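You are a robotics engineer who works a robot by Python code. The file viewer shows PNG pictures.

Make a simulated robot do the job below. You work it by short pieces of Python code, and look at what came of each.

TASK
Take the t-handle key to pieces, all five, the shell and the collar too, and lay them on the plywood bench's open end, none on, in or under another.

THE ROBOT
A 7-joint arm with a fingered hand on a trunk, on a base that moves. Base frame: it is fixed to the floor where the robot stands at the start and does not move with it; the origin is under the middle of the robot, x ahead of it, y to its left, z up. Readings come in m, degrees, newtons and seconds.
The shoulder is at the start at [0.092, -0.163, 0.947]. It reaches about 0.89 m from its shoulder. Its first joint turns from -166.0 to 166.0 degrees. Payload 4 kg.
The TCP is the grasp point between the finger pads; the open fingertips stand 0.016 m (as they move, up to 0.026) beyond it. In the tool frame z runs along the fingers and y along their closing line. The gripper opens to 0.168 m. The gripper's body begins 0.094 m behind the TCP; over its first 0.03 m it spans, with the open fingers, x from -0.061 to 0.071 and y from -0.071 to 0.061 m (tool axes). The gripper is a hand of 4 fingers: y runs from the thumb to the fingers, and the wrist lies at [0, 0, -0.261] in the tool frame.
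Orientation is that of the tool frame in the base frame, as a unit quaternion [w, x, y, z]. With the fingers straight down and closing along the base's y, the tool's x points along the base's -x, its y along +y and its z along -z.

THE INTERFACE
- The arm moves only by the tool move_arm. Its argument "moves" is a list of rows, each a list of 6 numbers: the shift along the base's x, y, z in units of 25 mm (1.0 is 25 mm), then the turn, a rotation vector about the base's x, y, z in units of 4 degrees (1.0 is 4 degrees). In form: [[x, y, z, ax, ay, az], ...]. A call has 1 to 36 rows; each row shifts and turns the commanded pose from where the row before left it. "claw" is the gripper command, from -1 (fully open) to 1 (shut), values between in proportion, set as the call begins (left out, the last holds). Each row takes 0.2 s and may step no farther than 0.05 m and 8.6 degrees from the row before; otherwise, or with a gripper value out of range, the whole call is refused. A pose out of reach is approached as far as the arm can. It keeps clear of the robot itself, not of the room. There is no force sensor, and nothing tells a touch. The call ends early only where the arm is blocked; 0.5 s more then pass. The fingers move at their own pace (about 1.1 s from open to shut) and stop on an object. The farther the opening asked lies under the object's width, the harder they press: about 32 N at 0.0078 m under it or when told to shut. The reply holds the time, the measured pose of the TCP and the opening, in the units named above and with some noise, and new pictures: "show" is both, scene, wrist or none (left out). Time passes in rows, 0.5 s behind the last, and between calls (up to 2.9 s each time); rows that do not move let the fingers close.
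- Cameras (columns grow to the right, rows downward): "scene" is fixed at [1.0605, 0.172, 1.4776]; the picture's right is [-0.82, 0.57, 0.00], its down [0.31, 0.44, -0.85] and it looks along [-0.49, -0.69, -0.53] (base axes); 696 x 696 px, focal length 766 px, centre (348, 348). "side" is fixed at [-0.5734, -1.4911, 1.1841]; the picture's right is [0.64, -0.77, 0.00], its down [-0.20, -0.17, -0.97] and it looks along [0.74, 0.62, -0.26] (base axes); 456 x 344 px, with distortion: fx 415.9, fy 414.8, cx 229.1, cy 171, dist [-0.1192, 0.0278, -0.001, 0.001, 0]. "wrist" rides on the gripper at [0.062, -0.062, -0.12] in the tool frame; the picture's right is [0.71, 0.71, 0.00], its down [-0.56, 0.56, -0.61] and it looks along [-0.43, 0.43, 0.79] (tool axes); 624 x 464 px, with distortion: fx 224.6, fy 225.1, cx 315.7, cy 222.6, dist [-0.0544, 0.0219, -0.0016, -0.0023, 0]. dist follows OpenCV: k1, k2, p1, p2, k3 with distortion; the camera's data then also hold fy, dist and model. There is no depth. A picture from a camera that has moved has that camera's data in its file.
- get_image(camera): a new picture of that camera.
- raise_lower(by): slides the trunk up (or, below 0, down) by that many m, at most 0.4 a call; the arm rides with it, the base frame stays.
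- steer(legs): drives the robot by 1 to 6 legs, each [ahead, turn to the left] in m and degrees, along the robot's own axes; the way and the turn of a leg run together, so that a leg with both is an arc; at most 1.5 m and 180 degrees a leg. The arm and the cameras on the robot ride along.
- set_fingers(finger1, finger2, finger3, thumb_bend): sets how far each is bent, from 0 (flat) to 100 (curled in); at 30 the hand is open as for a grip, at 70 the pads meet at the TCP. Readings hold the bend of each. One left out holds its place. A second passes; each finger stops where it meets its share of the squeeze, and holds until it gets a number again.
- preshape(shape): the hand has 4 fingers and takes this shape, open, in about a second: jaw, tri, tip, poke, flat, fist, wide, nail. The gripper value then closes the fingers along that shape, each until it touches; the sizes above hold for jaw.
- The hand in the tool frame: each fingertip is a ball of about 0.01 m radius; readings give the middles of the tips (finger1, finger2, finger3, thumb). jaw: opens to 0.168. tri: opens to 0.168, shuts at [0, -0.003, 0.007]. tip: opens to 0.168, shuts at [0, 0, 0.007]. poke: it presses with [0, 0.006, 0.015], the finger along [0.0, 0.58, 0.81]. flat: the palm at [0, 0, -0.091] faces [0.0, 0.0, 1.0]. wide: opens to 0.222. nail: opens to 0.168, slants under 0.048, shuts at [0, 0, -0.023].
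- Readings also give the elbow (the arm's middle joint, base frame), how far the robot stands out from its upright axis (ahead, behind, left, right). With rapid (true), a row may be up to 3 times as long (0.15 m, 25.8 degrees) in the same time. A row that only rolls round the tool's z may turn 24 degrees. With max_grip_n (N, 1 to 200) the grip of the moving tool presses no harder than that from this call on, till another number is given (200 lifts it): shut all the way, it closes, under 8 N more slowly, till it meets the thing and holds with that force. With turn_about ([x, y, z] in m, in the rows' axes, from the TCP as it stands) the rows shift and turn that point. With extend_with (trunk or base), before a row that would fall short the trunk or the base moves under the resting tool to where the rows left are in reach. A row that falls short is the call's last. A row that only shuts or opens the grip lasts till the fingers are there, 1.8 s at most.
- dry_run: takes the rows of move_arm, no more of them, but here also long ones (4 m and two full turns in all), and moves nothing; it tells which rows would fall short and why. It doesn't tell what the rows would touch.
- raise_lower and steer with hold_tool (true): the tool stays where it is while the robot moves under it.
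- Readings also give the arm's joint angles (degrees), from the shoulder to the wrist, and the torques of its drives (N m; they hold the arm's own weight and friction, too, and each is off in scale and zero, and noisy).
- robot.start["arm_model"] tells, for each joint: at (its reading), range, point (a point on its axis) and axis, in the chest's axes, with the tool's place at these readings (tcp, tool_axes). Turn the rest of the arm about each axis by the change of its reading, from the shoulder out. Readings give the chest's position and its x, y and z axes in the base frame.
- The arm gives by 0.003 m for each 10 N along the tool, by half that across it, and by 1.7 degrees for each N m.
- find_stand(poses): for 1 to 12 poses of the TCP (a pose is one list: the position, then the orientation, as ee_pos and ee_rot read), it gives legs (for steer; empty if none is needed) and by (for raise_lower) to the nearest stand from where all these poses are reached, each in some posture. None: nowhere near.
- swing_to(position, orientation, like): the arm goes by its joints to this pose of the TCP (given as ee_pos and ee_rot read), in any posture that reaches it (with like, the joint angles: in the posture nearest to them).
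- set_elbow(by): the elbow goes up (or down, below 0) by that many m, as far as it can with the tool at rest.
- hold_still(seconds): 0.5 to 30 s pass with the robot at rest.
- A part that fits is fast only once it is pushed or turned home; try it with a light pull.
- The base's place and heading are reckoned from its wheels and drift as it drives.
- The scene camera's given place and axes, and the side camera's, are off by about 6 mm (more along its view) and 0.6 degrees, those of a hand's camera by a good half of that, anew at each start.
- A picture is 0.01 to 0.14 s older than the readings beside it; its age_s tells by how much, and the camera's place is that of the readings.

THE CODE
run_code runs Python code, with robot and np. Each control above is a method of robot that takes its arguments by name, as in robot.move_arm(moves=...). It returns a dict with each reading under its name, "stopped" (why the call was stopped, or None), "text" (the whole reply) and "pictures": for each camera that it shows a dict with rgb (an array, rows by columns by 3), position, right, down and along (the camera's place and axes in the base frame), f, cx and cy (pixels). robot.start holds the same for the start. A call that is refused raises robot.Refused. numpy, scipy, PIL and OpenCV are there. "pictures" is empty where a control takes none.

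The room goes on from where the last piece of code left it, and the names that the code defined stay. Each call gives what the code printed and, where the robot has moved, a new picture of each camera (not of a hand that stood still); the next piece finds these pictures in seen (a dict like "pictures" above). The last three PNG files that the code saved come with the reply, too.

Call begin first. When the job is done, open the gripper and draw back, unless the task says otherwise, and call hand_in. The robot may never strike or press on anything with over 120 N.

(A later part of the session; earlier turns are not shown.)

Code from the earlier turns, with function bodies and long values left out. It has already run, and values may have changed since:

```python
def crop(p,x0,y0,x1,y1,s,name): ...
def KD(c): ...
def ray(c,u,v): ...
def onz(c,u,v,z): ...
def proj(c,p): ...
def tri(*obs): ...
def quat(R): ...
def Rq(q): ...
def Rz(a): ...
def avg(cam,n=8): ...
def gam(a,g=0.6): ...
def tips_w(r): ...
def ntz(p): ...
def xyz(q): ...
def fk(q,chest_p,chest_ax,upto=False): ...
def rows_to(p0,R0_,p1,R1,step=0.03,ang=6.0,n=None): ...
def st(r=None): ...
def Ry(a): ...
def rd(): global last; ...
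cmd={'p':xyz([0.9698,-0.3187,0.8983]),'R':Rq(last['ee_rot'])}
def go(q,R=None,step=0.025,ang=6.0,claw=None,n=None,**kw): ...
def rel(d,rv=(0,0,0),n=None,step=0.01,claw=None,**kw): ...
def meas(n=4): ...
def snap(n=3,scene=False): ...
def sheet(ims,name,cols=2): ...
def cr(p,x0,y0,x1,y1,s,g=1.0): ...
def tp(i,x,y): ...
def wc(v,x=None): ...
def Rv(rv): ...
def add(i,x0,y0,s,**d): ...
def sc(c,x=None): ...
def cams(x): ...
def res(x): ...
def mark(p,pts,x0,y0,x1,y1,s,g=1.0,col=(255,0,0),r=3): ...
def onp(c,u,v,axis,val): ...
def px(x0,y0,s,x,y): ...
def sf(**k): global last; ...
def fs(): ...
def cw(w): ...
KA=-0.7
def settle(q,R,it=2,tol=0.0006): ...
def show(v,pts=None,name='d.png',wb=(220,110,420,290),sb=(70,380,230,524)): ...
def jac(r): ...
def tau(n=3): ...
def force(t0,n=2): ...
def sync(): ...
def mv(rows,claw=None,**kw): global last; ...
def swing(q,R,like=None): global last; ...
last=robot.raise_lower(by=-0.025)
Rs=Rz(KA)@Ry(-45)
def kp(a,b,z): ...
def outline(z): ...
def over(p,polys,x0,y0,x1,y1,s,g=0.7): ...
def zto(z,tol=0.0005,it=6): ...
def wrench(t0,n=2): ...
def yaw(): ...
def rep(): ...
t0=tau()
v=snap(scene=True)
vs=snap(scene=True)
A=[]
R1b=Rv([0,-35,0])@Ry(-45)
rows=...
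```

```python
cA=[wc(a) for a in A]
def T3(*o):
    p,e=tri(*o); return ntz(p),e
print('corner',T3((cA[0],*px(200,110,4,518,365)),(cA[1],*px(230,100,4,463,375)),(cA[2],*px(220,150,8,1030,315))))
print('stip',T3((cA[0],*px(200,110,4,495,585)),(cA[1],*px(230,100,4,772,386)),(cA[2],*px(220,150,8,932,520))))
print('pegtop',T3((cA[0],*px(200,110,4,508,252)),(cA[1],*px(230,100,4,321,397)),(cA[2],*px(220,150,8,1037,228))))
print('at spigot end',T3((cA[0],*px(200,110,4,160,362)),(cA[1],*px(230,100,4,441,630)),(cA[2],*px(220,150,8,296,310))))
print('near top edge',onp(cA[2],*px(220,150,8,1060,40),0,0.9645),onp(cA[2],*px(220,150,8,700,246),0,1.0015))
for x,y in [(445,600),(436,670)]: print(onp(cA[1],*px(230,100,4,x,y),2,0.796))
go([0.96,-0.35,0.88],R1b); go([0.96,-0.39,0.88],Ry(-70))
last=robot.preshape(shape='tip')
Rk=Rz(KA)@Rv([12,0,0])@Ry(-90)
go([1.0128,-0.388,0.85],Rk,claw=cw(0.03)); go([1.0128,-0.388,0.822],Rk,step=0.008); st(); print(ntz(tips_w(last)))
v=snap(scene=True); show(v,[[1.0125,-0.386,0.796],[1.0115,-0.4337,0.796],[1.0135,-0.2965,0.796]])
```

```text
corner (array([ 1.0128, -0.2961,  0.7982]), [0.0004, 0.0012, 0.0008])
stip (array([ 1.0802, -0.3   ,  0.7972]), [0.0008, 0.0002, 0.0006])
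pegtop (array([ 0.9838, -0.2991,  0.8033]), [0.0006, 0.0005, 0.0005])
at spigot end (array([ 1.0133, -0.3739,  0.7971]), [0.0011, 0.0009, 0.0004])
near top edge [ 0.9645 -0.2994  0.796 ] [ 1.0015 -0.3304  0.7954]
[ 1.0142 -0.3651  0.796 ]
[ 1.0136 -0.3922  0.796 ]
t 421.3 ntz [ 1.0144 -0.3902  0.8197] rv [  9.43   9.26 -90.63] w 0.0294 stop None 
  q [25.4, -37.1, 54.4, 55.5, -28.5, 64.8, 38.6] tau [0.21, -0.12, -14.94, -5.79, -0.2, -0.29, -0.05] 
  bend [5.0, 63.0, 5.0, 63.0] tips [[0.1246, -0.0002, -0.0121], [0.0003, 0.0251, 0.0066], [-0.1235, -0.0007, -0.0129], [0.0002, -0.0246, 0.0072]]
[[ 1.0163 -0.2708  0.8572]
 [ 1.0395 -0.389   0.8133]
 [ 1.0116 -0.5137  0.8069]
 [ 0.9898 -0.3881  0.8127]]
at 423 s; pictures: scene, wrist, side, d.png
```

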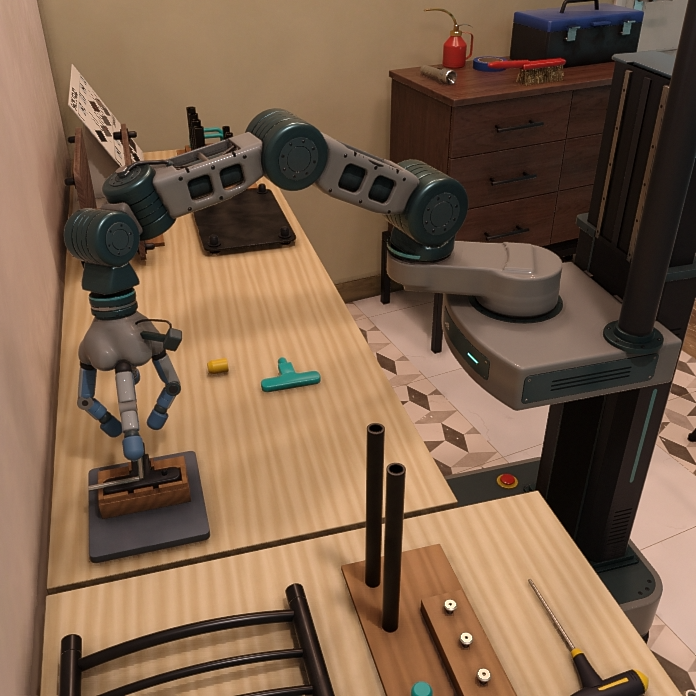

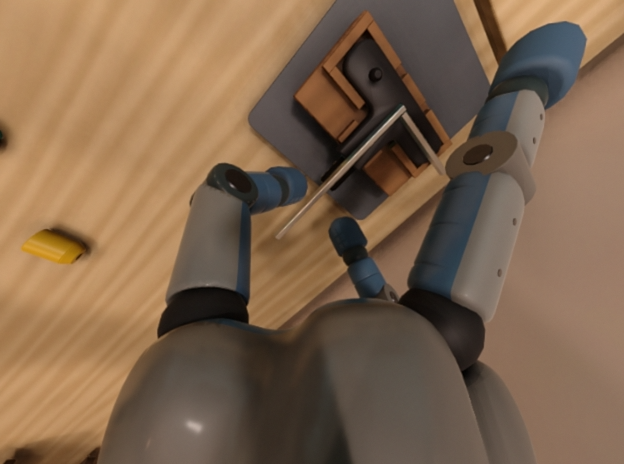

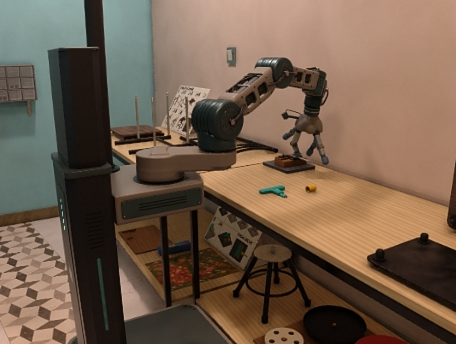

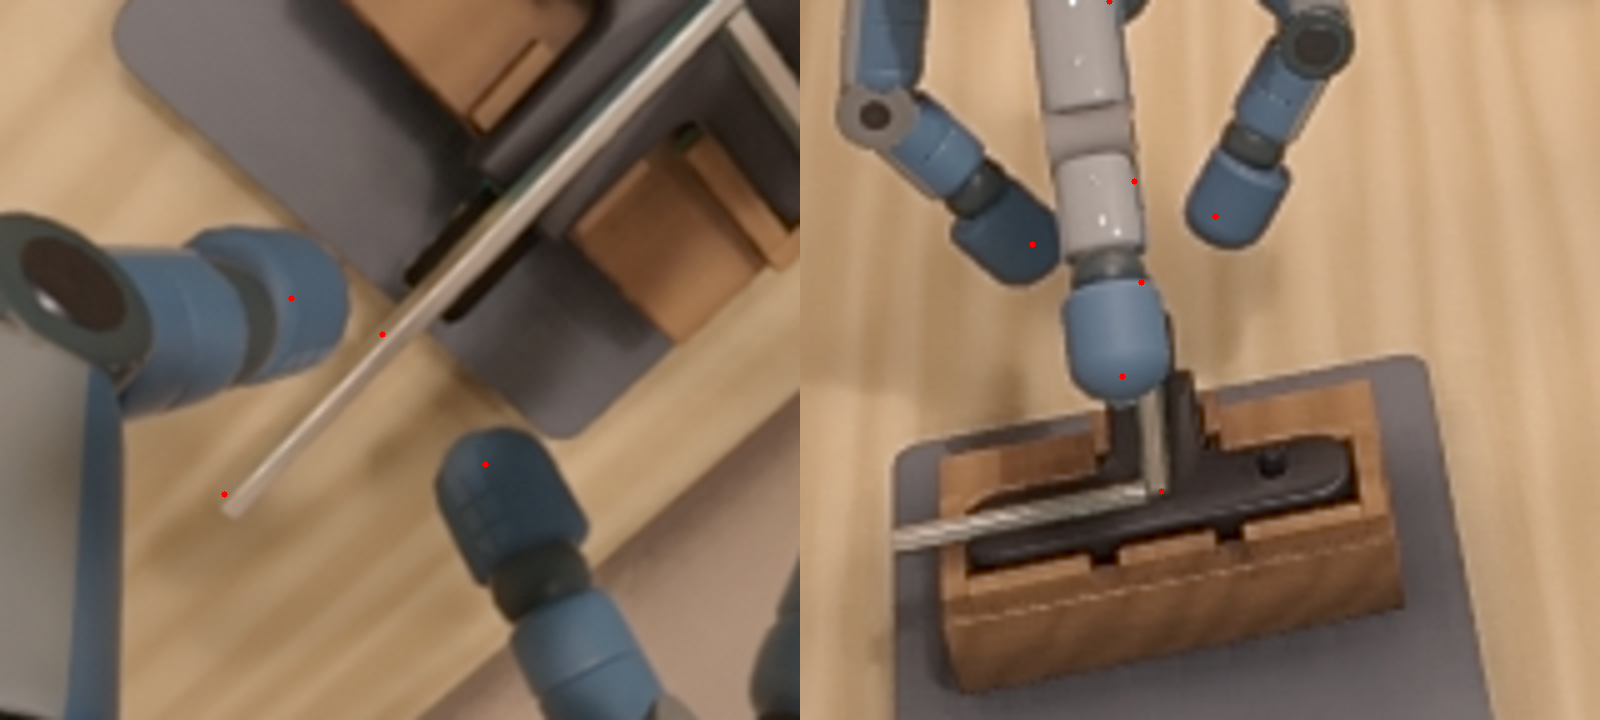

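```python
Rk=Rz(KA)@Rv([9,0,0])@Ry(-90)
go([1.0132,-0.3865,0.815],Rk,step=0.005,ang=2); go([1.0132,-0.3865,0.8042],Rk,step=0.004); zto(0.8035,0.0008,3); st(); print(ntz(tips_w(last)))
t0=tau()
ims=[cr(avg('wrist',2),240,90,460,280,3.6,0.6)]; ims2=[cr(avg('scene',2),80,400,220,530,5,0.6)]
mv([[0]*6]*4,claw=cw(0.014),max_grip_n=6); fs()
mv([[0]*6]*6,claw=1.0,max_grip_n=6); fs(); print(ntz(tips_w(last)),np.round(force(t0),1))
mv([[0]*6]*4,max_grip_n=16); fs(); print(ntz(tips_w(last)),np.round(force(t0),1))
ims.append(cr(avg('wrist',2),240,90,460,280,3.6,0.6)); ims2.append(cr(avg('scene',2),80,400,220,530,5,0.6))
for d in [0.003,0.003]:
    rel([0,0,d],n=2); F=force(t0); print(ntz(last['ee_pos']),np.round(F,1),last['gripper_width'])
    ims.append(cr(avg('wrist',2),240,90,460,280,3.6,0.6)); ims2.append(cr(avg('scene',2),80,400,220,530,5,0.6))
sheet(ims,'d.png'); sheet(ims2,'c.png')
```

```text
at [ 1.0139 -0.3883  0.8028] cmd [ 1.0132 -0.3865  0.805 ]
t 427.1 ntz [ 1.0139 -0.3883  0.8028] rv [  7.47   7.11 -90.9 ] w 0.0297 stop None 
  q [25.8, -40.1, 56.0, 55.1, -21.3, 64.9, 34.4] tau [-0.05, 0.15, -14.9, -5.98, -0.23, -0.13, 0.01] 
  bend [5.0, 63.0, 5.0, 63.0] tips [[0.1246, -0.0002, -0.0121], [0.0003, 0.0251, 0.0066], [-0.124, 0.0, -0.0119], [0.0002, -0.0246, 0.0072]]
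[[ 1.016  -0.2672  0.8348]
 [ 1.0391 -0.3874  0.7964]
 [ 1.0115 -0.5125  0.7946]
 [ 0.9894 -0.3864  0.7957]]
0.0148 tip [5.0, 68.0, 6.0, 66.0] [[0.1232, -0.0004, -0.0123], [-0.0002, 0.0148, 0.0057], [-0.1225, -0.0005, -0.0127], [0.0005, -0.0165, 0.0062]]
0.0007 tip [21.0, 72.0, 14.0, 72.0] [[0.1047, 0.0001, 0.0015], [0.0007, 0.0051, 0.0034], [-0.1131, 0.0002, -0.0028], [0.0008, -0.0068, 0.0045]]
[[ 1.016  -0.2847  0.8183]
 [ 1.0191 -0.3871  0.7997]
 [ 1.012  -0.5003  0.7875]
 [ 1.0072 -0.3866  0.7986]] [ 0.1 -0.  -0.4]
0.0007 tip [11.0, 72.0, 10.0, 72.0] [[0.1159, -0.0002, -0.0061], [0.0007, 0.0051, 0.0034], [-0.1187, -0.0003, -0.0073], [0.0008, -0.0068, 0.0045]]
[[ 1.0159 -0.2749  0.8276]
 [ 1.0191 -0.3871  0.7997]
 [ 1.0113 -0.5066  0.791 ]
 [ 1.0072 -0.3866  0.7986]] [-0.   0.1 -0.4]
[ 1.0135 -0.3883  0.8055] [ 0.  -0.  -0.5] 0.0009
[ 1.013  -0.3887  0.809 ] [ 0.1 -0.1 -0.2] 0.0008
at 440 s; pictures: scene, wrist, side, d.png, c.png
```

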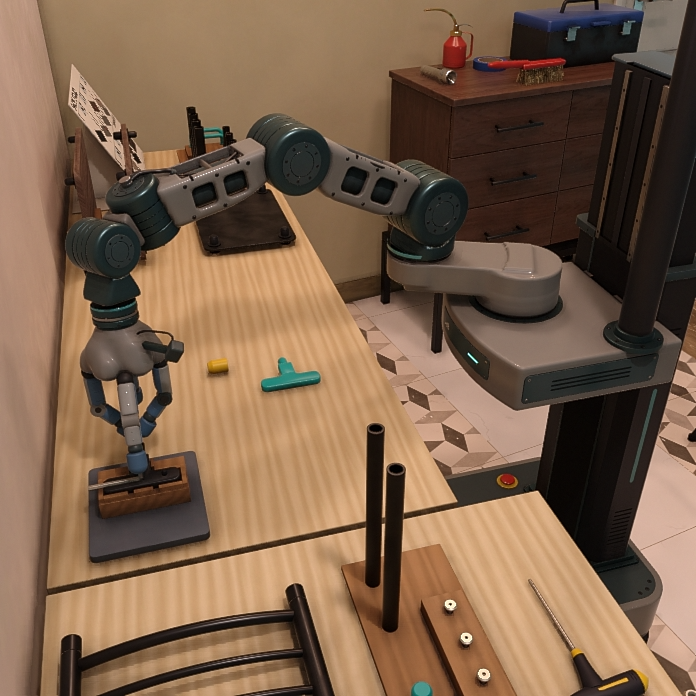

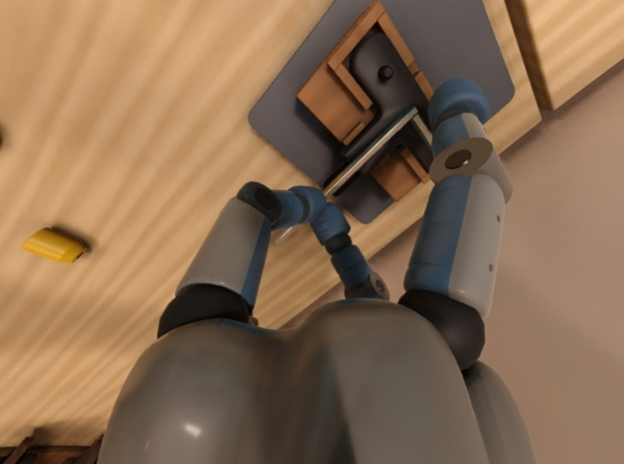

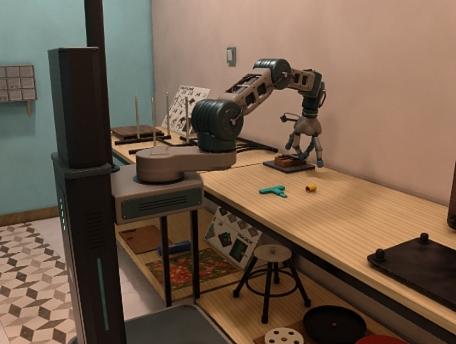

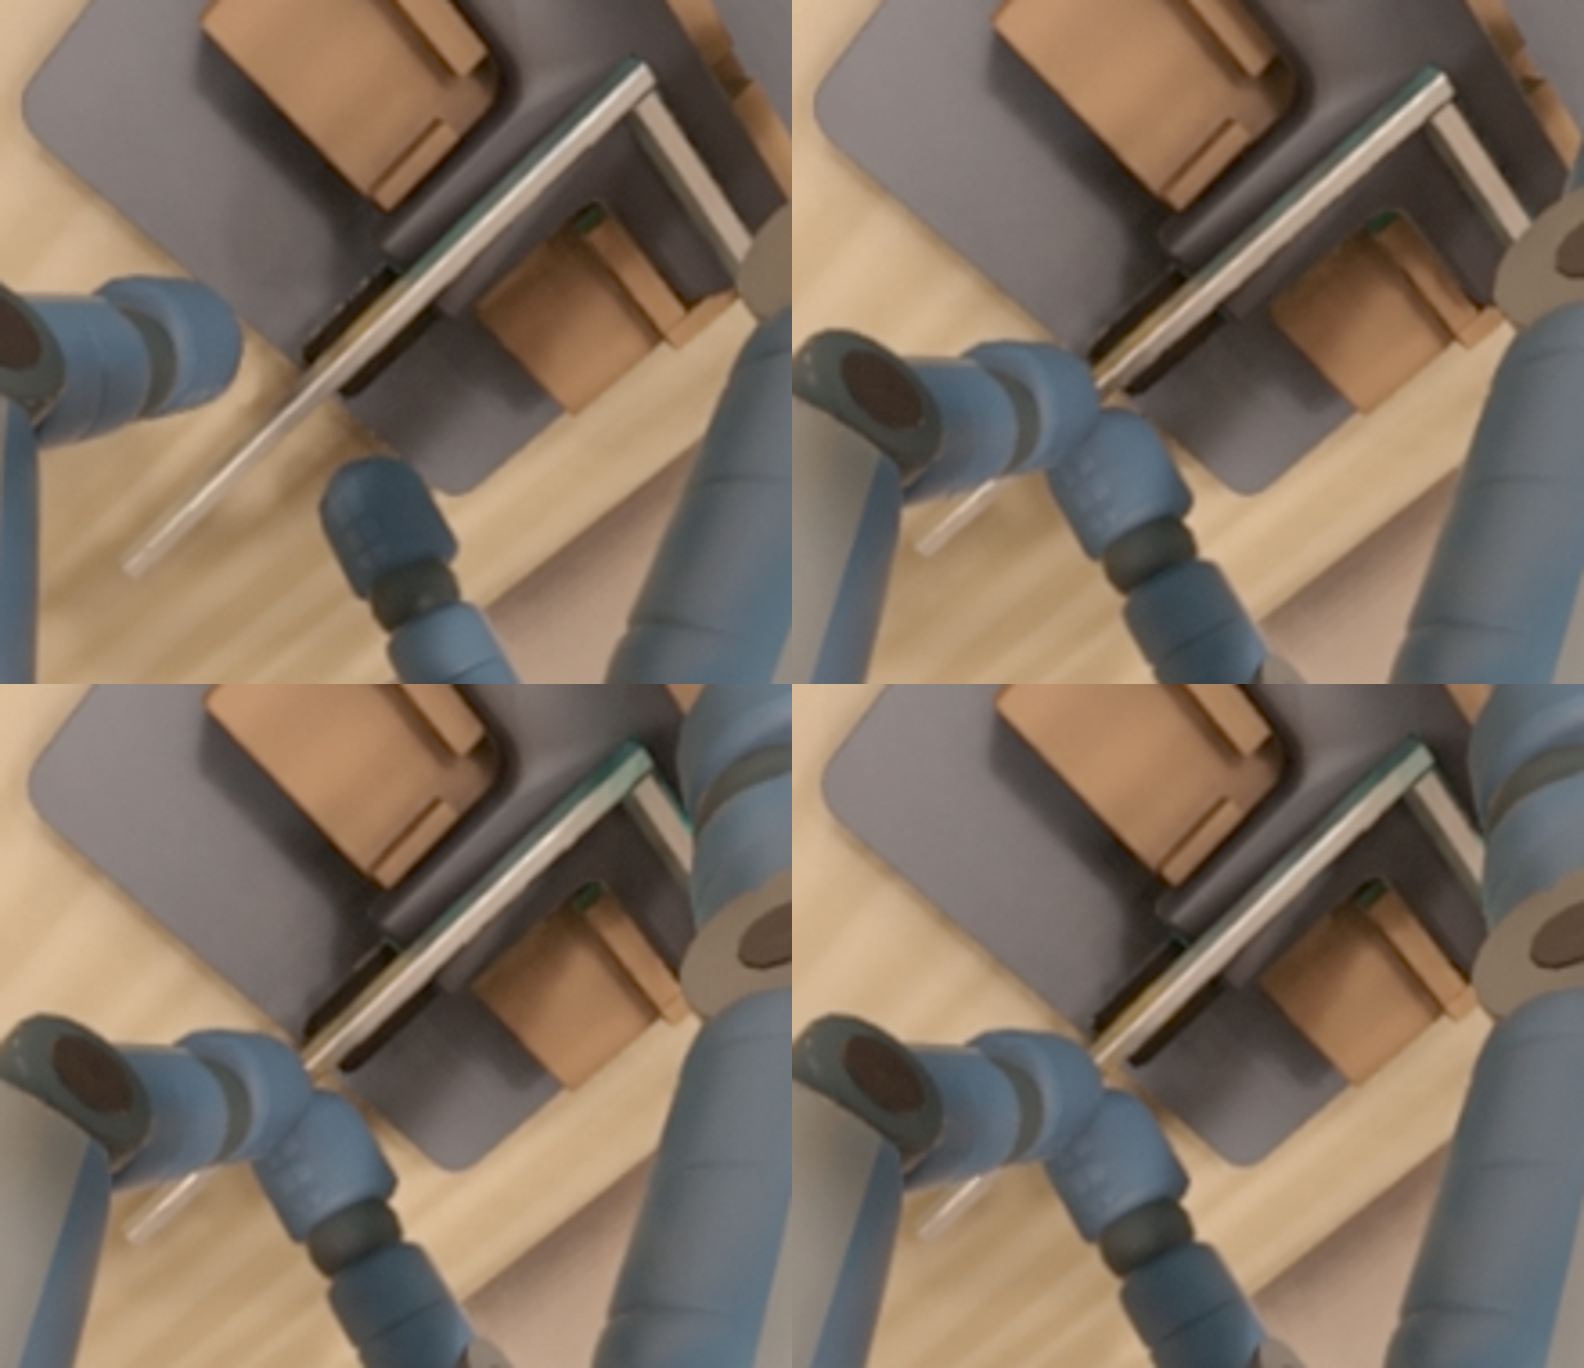

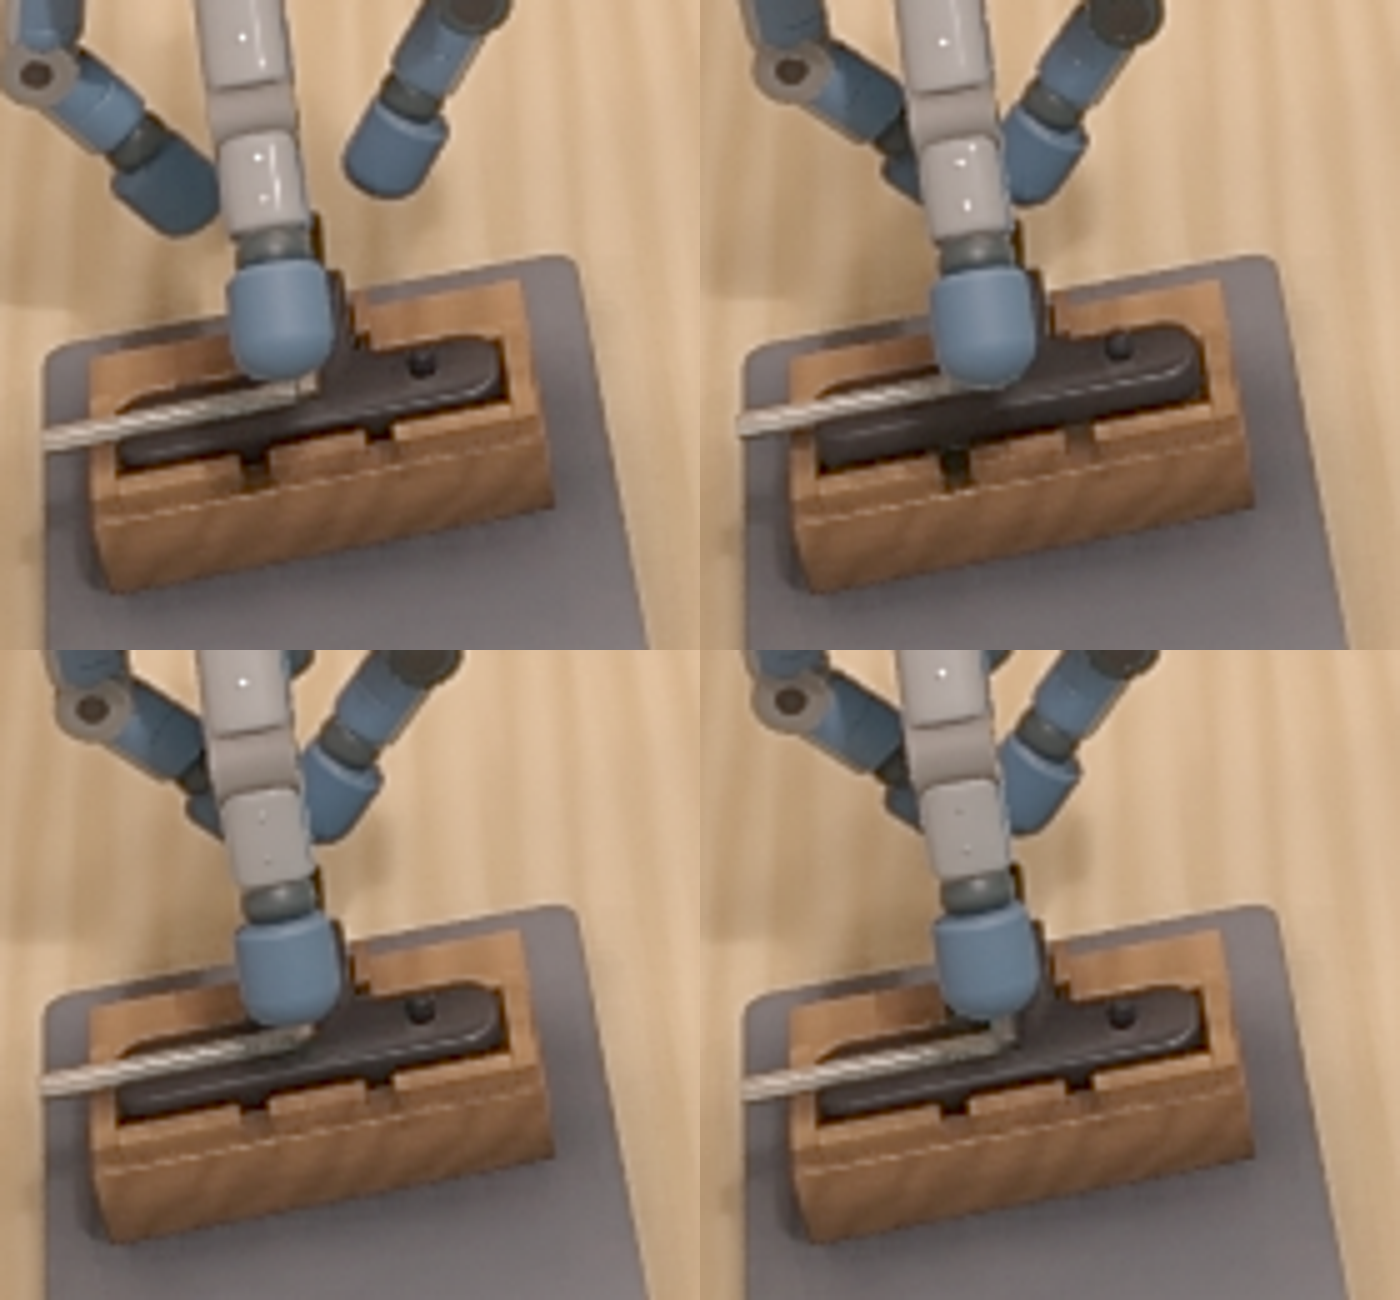

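```python
mv([[0]*6]*3,claw=cw(0.03)); rel([0,0,0.05])
go([0.99,-0.40,0.865],Rs)
last=robot.preshape(shape='jaw')
go([1.0135,-0.399,0.84],Rs,claw=cw(0.034),max_grip_n=20); mv([[0]*6]*3); fs()
go([1.0135,-0.399,0.815],Rs,step=0.006); st()
v=snap(scene=True); show(v,[[1.0137,-0.399,0.7955],[1.0133,-0.4337,0.7955],[1.0135,-0.2965,0.7955]],'c.png')
go([1.0135,-0.399,0.8005],Rs,step=0.004); zto(0.7997,0.0007,3); st(); print(ntz(tips_w(last)))
v=snap(scene=True); show(v,[[1.0137,-0.399,0.7955],[1.0133,-0.4337,0.7955],[1.0135,-0.2965,0.7955]])
```

```text
0.0356 jaw [60.0, 61.0, 61.0, 62.0] [[0.0301, -0.0004, 0.0071], [-0.0001, 0.0273, 0.0071], [-0.0293, -0.0003, 0.0072], [-0.0003, -0.0267, 0.0072]]
t 449.6 ntz [ 1.0137 -0.3991  0.8135] rv [  0.23   0.04 -45.69] w 0.0336 stop None 
  q [35.5, -54.8, 77.1, 13.2, -21.9, 89.6, -3.6] tau [0.17, -0.15, -16.04, -6.43, 0.03, 0.02, 0.0] 
  bend [62.0, 62.0, 62.0, 62.0] tips [[0.0263, 0.0003, 0.0067], [-0.0006, 0.0269, 0.0074], [-0.0263, 0.0002, 0.0073], [-0.0003, -0.0267, 0.0072]]
at [ 1.0138 -0.4017  0.7995] cmd [ 1.0135 -0.399   0.8005]
t 453.2 ntz [ 1.0138 -0.4018  0.7995] rv [  0.35   0.06 -45.69] w 0.0336 stop None 
  q [35.9, -55.1, 80.2, 10.0, -22.0, 89.6, -3.6] tau [-0.01, 0.09, -15.99, -6.06, 0.05, 0.04, 0.0] 
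  bend [62.0, 62.0, 62.0, 62.0] tips [[0.0263, 0.0003, 0.0067], [-0.0006, 0.0269, 0.0074], [-0.0263, 0.0002, 0.0073], [-0.0003, -0.0267, 0.0072]]
[[ 0.9957 -0.3827  0.7929]
 [ 1.0335 -0.3834  0.7922]
 [ 1.0323 -0.4204  0.7921]
 [ 0.9949 -0.4206  0.7922]]
at 455 s; pictures: scene, wrist, side, c.png, d.png
```

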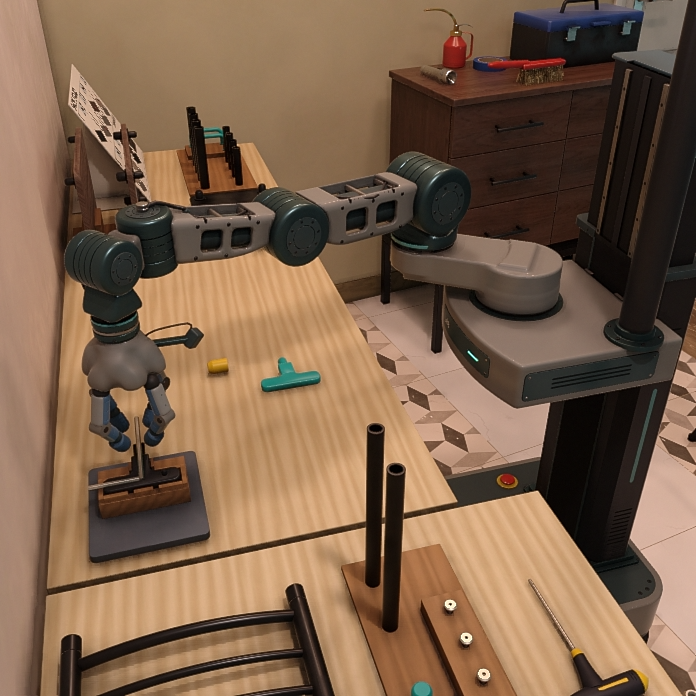

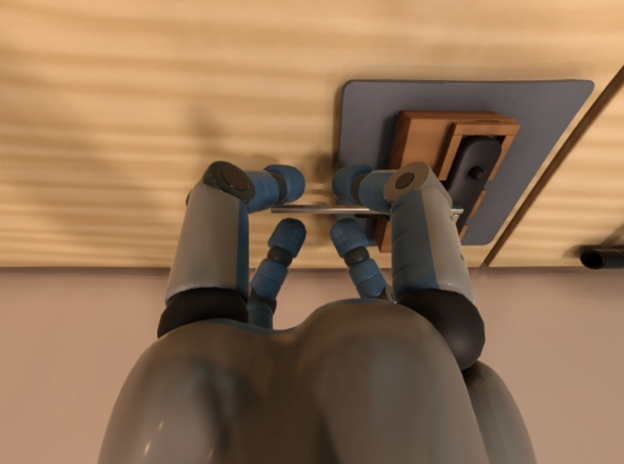

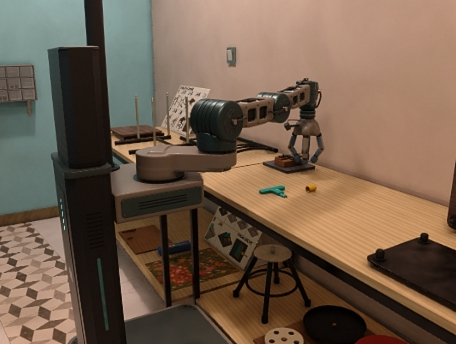

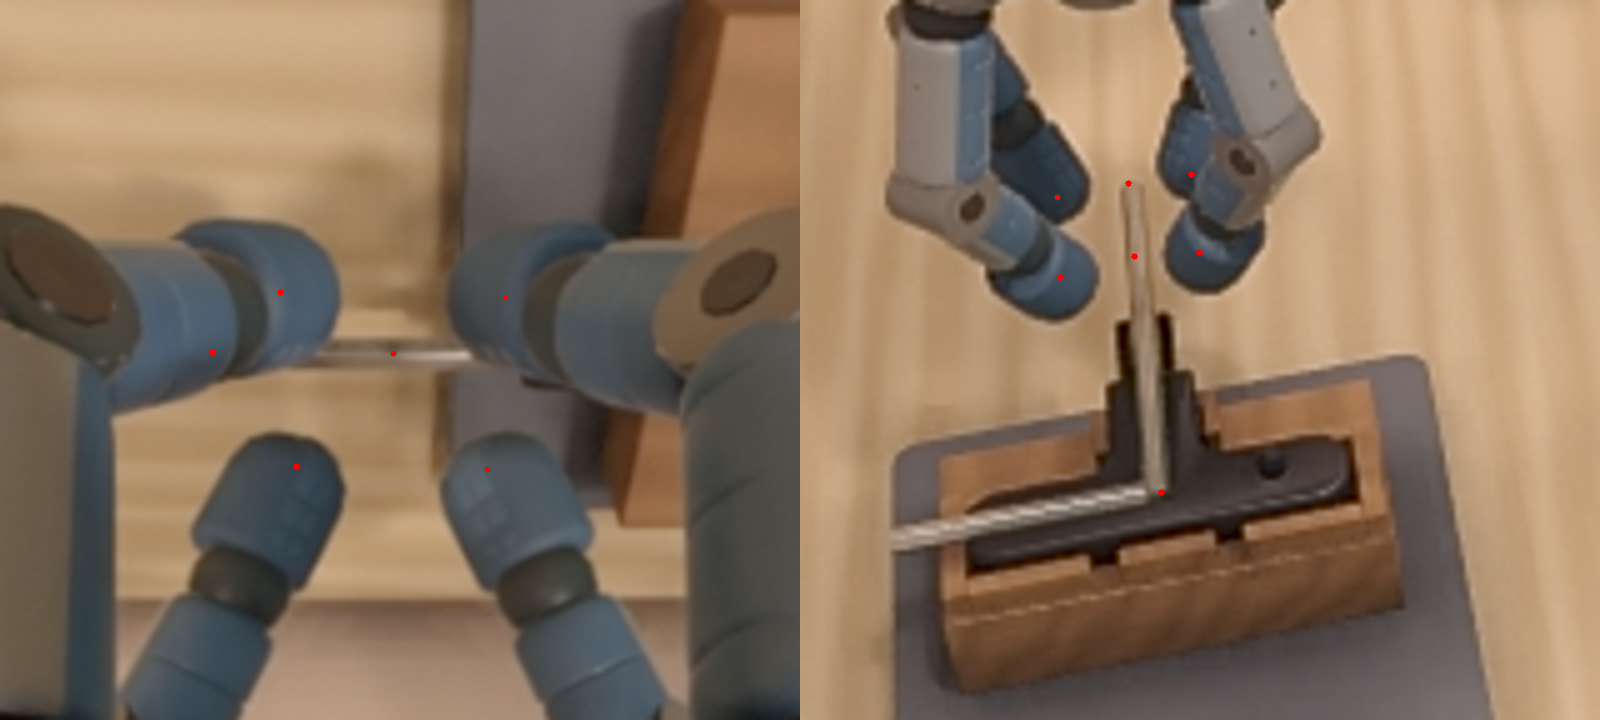

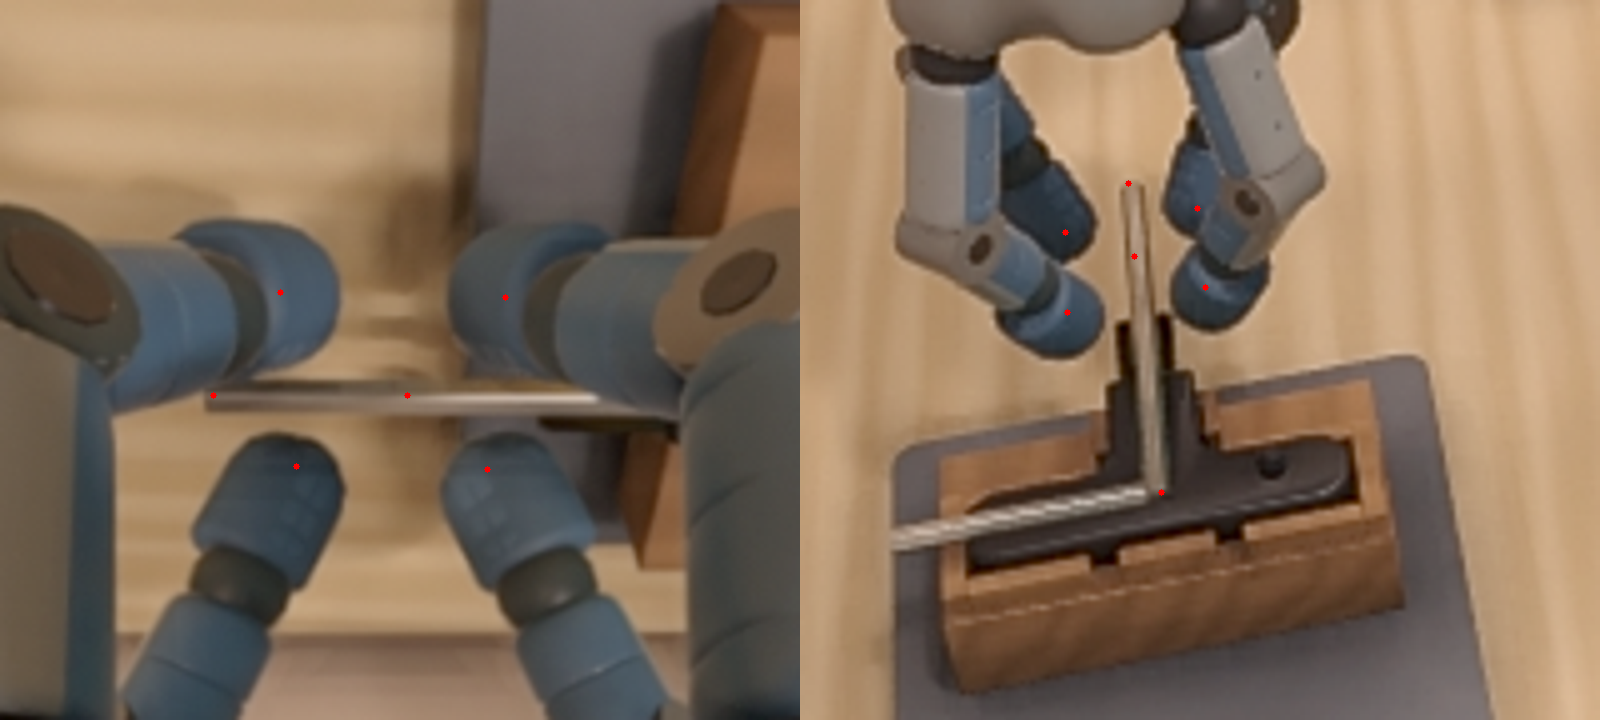

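```python
t0=tau()
ims=[];ims2=[]
def pic():
    ims.append(cr(avg('wrist',2),250,120,520,270,2.9,0.6)); ims2.append(cr(avg('scene',2),80,400,220,530,5,0.6))
mv([[0]*6]*4,claw=cw(0.024),max_grip_n=10); fs(); 
mv([[0]*6]*6,claw=cw(0.018)); fs(); print(np.round(force(t0),1)); pic()
mv([[0]*6]*6,claw=cw(0.011)); fs(); print(np.round(force(t0),1)); pic()
sheet(ims,'d.png'); sheet(ims2,'c.png')
```

```text
0.0248 jaw [65.0, 65.0, 65.0, 64.0] [[0.0207, 0.0003, 0.0071], [-0.0006, 0.0211, 0.0072], [-0.0212, 0.0, 0.0074], [-0.0002, -0.0223, 0.0063]]
0.0176 jaw [65.0, 66.0, 66.0, 66.0] [[0.0202, -0.0001, 0.0071], [0.0004, 0.018, 0.006], [-0.0181, 0.0, 0.007], [0.001, -0.018, 0.0068]]
[0.1 0.1 0.1]
0.0115 jaw [69.0, 69.0, 69.0, 67.0] [[0.0125, -0.0005, 0.0064], [-0.0001, 0.0132, 0.0057], [-0.0122, -0.0003, 0.0051], [0.0, -0.0134, 0.0057]]
[ 0.2  0.1 -0.4]
at 465 s; pictures: scene, wrist, side, d.png, c.png
```

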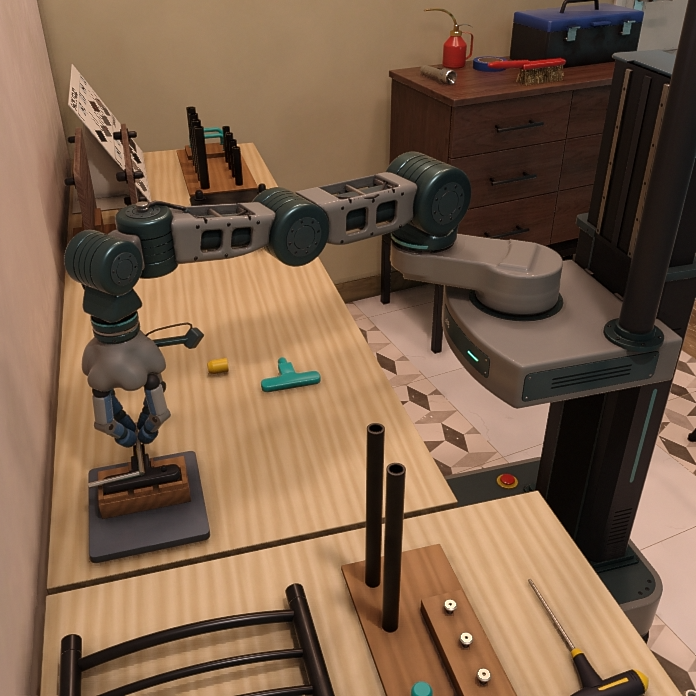

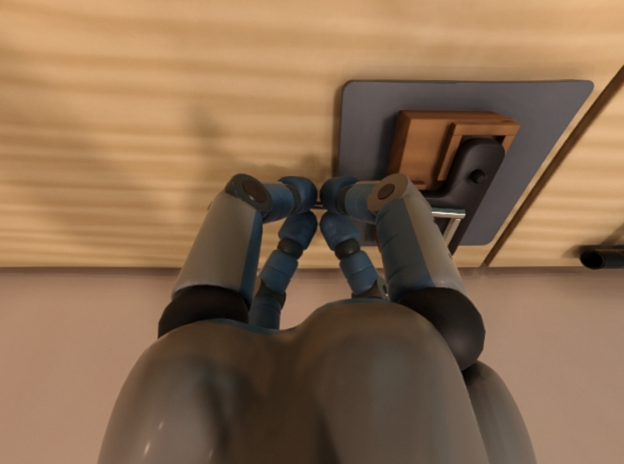

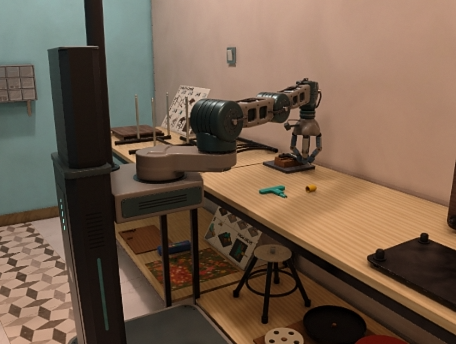

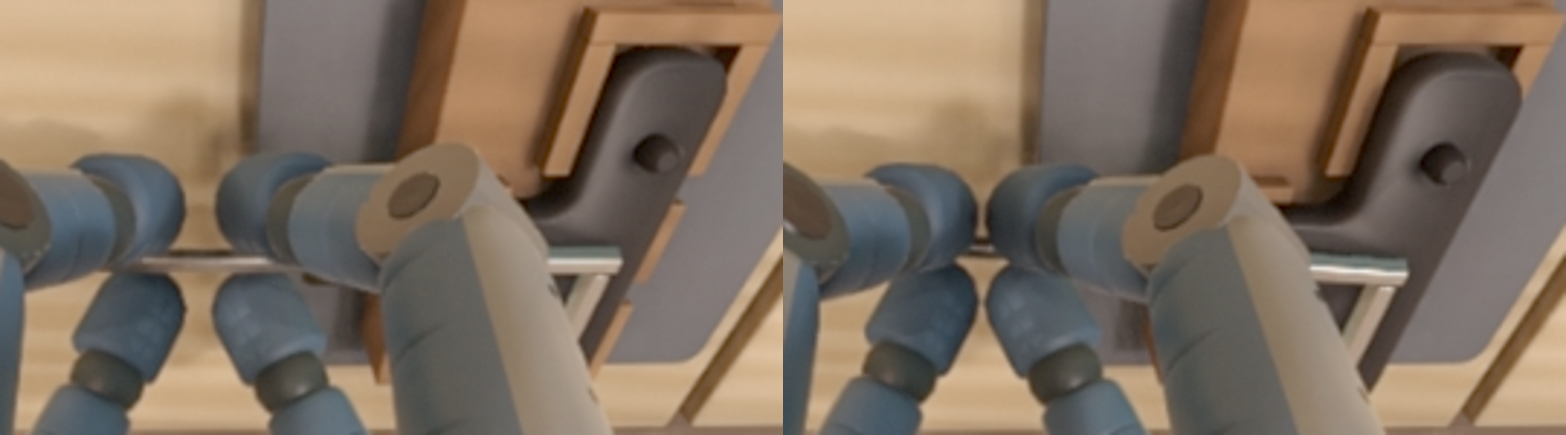

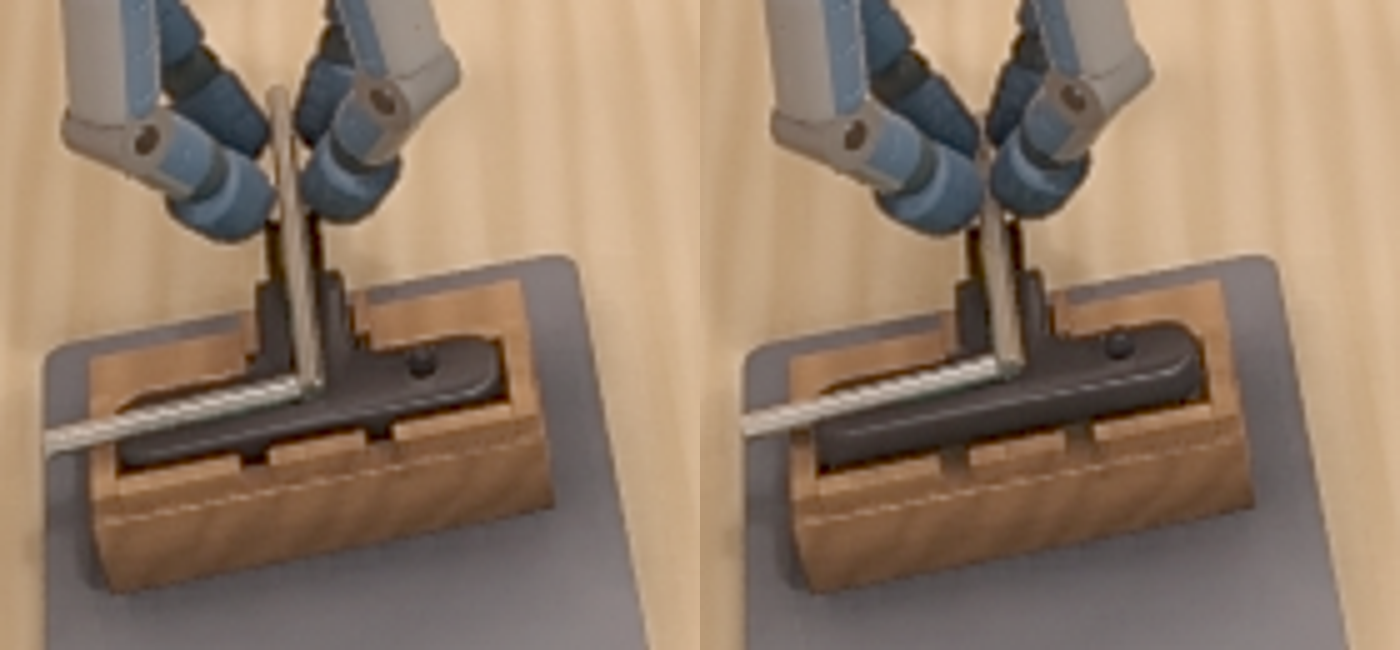

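```python
for w_ in [0.015,0.019,0.034]:
    mv([[0]*6]*3,claw=cw(w_))
ims=[];ims2=[]
rel([0,0,0.06])
last=robot.preshape(shape='tip')
go([1.0135,-0.3865,0.85],Rk,claw=cw(0.028),max_grip_n=20); mv([[0]*6]*2); fs()
go([1.0135,-0.3865,0.81],Rk,step=0.008); go([1.0135,-0.3865,0.7990],Rk,step=0.004); zto(0.7978,0.0007,3); st(); print(ntz(tips_w(last)))
t0=tau()
def pic():
    ims.append(cr(avg('wrist',2),240,90,460,280,3.6,0.6)); ims2.append(cr(avg('scene',2),80,400,220,530,5,0.6))
pic()
mv([[0]*6]*4,claw=cw(0.013),max_grip_n=8); fs(); print(ntz(tips_w(last))[[1,3]]); pic()
mv([[0]*6]*5,claw=cw(0.007)); fs(); print(ntz(tips_w(last))[[1,3]],np.round(force(t0),1)); pic()
mv([[0]*6]*5,claw=cw(0.002)); fs(); print(ntz(tips_w(last))[[1,3]],np.round(force(t0),1)); pic()
sheet(ims,'d.png'); sheet(ims2,'c.png')
```

```text
0.027 tip [5.0, 63.0, 4.0, 64.0] [[0.124, -0.0005, -0.0123], [0.0002, 0.0229, 0.0069], [-0.1235, -0.0001, -0.0129], [0.0004, -0.0242, 0.0068]]
at [ 1.0134 -0.3861  0.7981] cmd [ 1.0135 -0.3865  0.8008]
t 478.3 ntz [ 1.0134 -0.3861  0.798 ] rv [  7.11   6.91 -90.66] w 0.027 stop None 
  q [24.5, -38.9, 55.1, 56.9, -20.0, 64.2, 33.0] tau [0.09, 0.07, -14.84, -5.87, -0.23, -0.16, 0.02] 
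  bend [5.0, 63.0, 4.0, 64.0] tips [[0.124, -0.0005, -0.0123], [0.0002, 0.0229, 0.0069], [-0.1235, -0.0001, -0.0129], [0.0004, -0.0242, 0.0068]]
[[ 1.0147 -0.2655  0.8294]
 [ 1.0363 -0.3852  0.7912]
 [ 1.0114 -0.5101  0.7916]
 [ 0.9892 -0.3843  0.7913]]
0.0121 tip [4.0, 67.0, 4.0, 67.0] [[0.1241, -0.0004, -0.0133], [0.0002, 0.0161, 0.007], [-0.1235, -0.0001, -0.0129], [-0.0008, -0.0159, 0.0074]]
[[ 1.0295 -0.3851  0.7911]
 [ 0.9975 -0.3855  0.7905]]
0.0106 tip [25.0, 71.0, 25.0, 68.0] [[0.1001, 0.0001, 0.0044], [-0.0003, 0.0103, 0.0044], [-0.0999, 0.0, 0.0043], [-0.0003, -0.0108, 0.0046]]
[[ 1.0237 -0.3859  0.7936]
 [ 1.0026 -0.3855  0.7934]] [-0.  -0.  -0.1]
0.0108 tip [27.0, 71.0, 27.0, 68.0] [[0.0979, -0.0001, 0.0057], [-0.0003, 0.0103, 0.0044], [-0.0988, -0.0001, 0.0059], [-0.0003, -0.0108, 0.0046]]
[[ 1.0237 -0.3859  0.7937]
 [ 1.0026 -0.3855  0.7935]] [-0.3 -0.  -0.1]
at 486 s; pictures: scene, wrist, side, d.png, c.png
```

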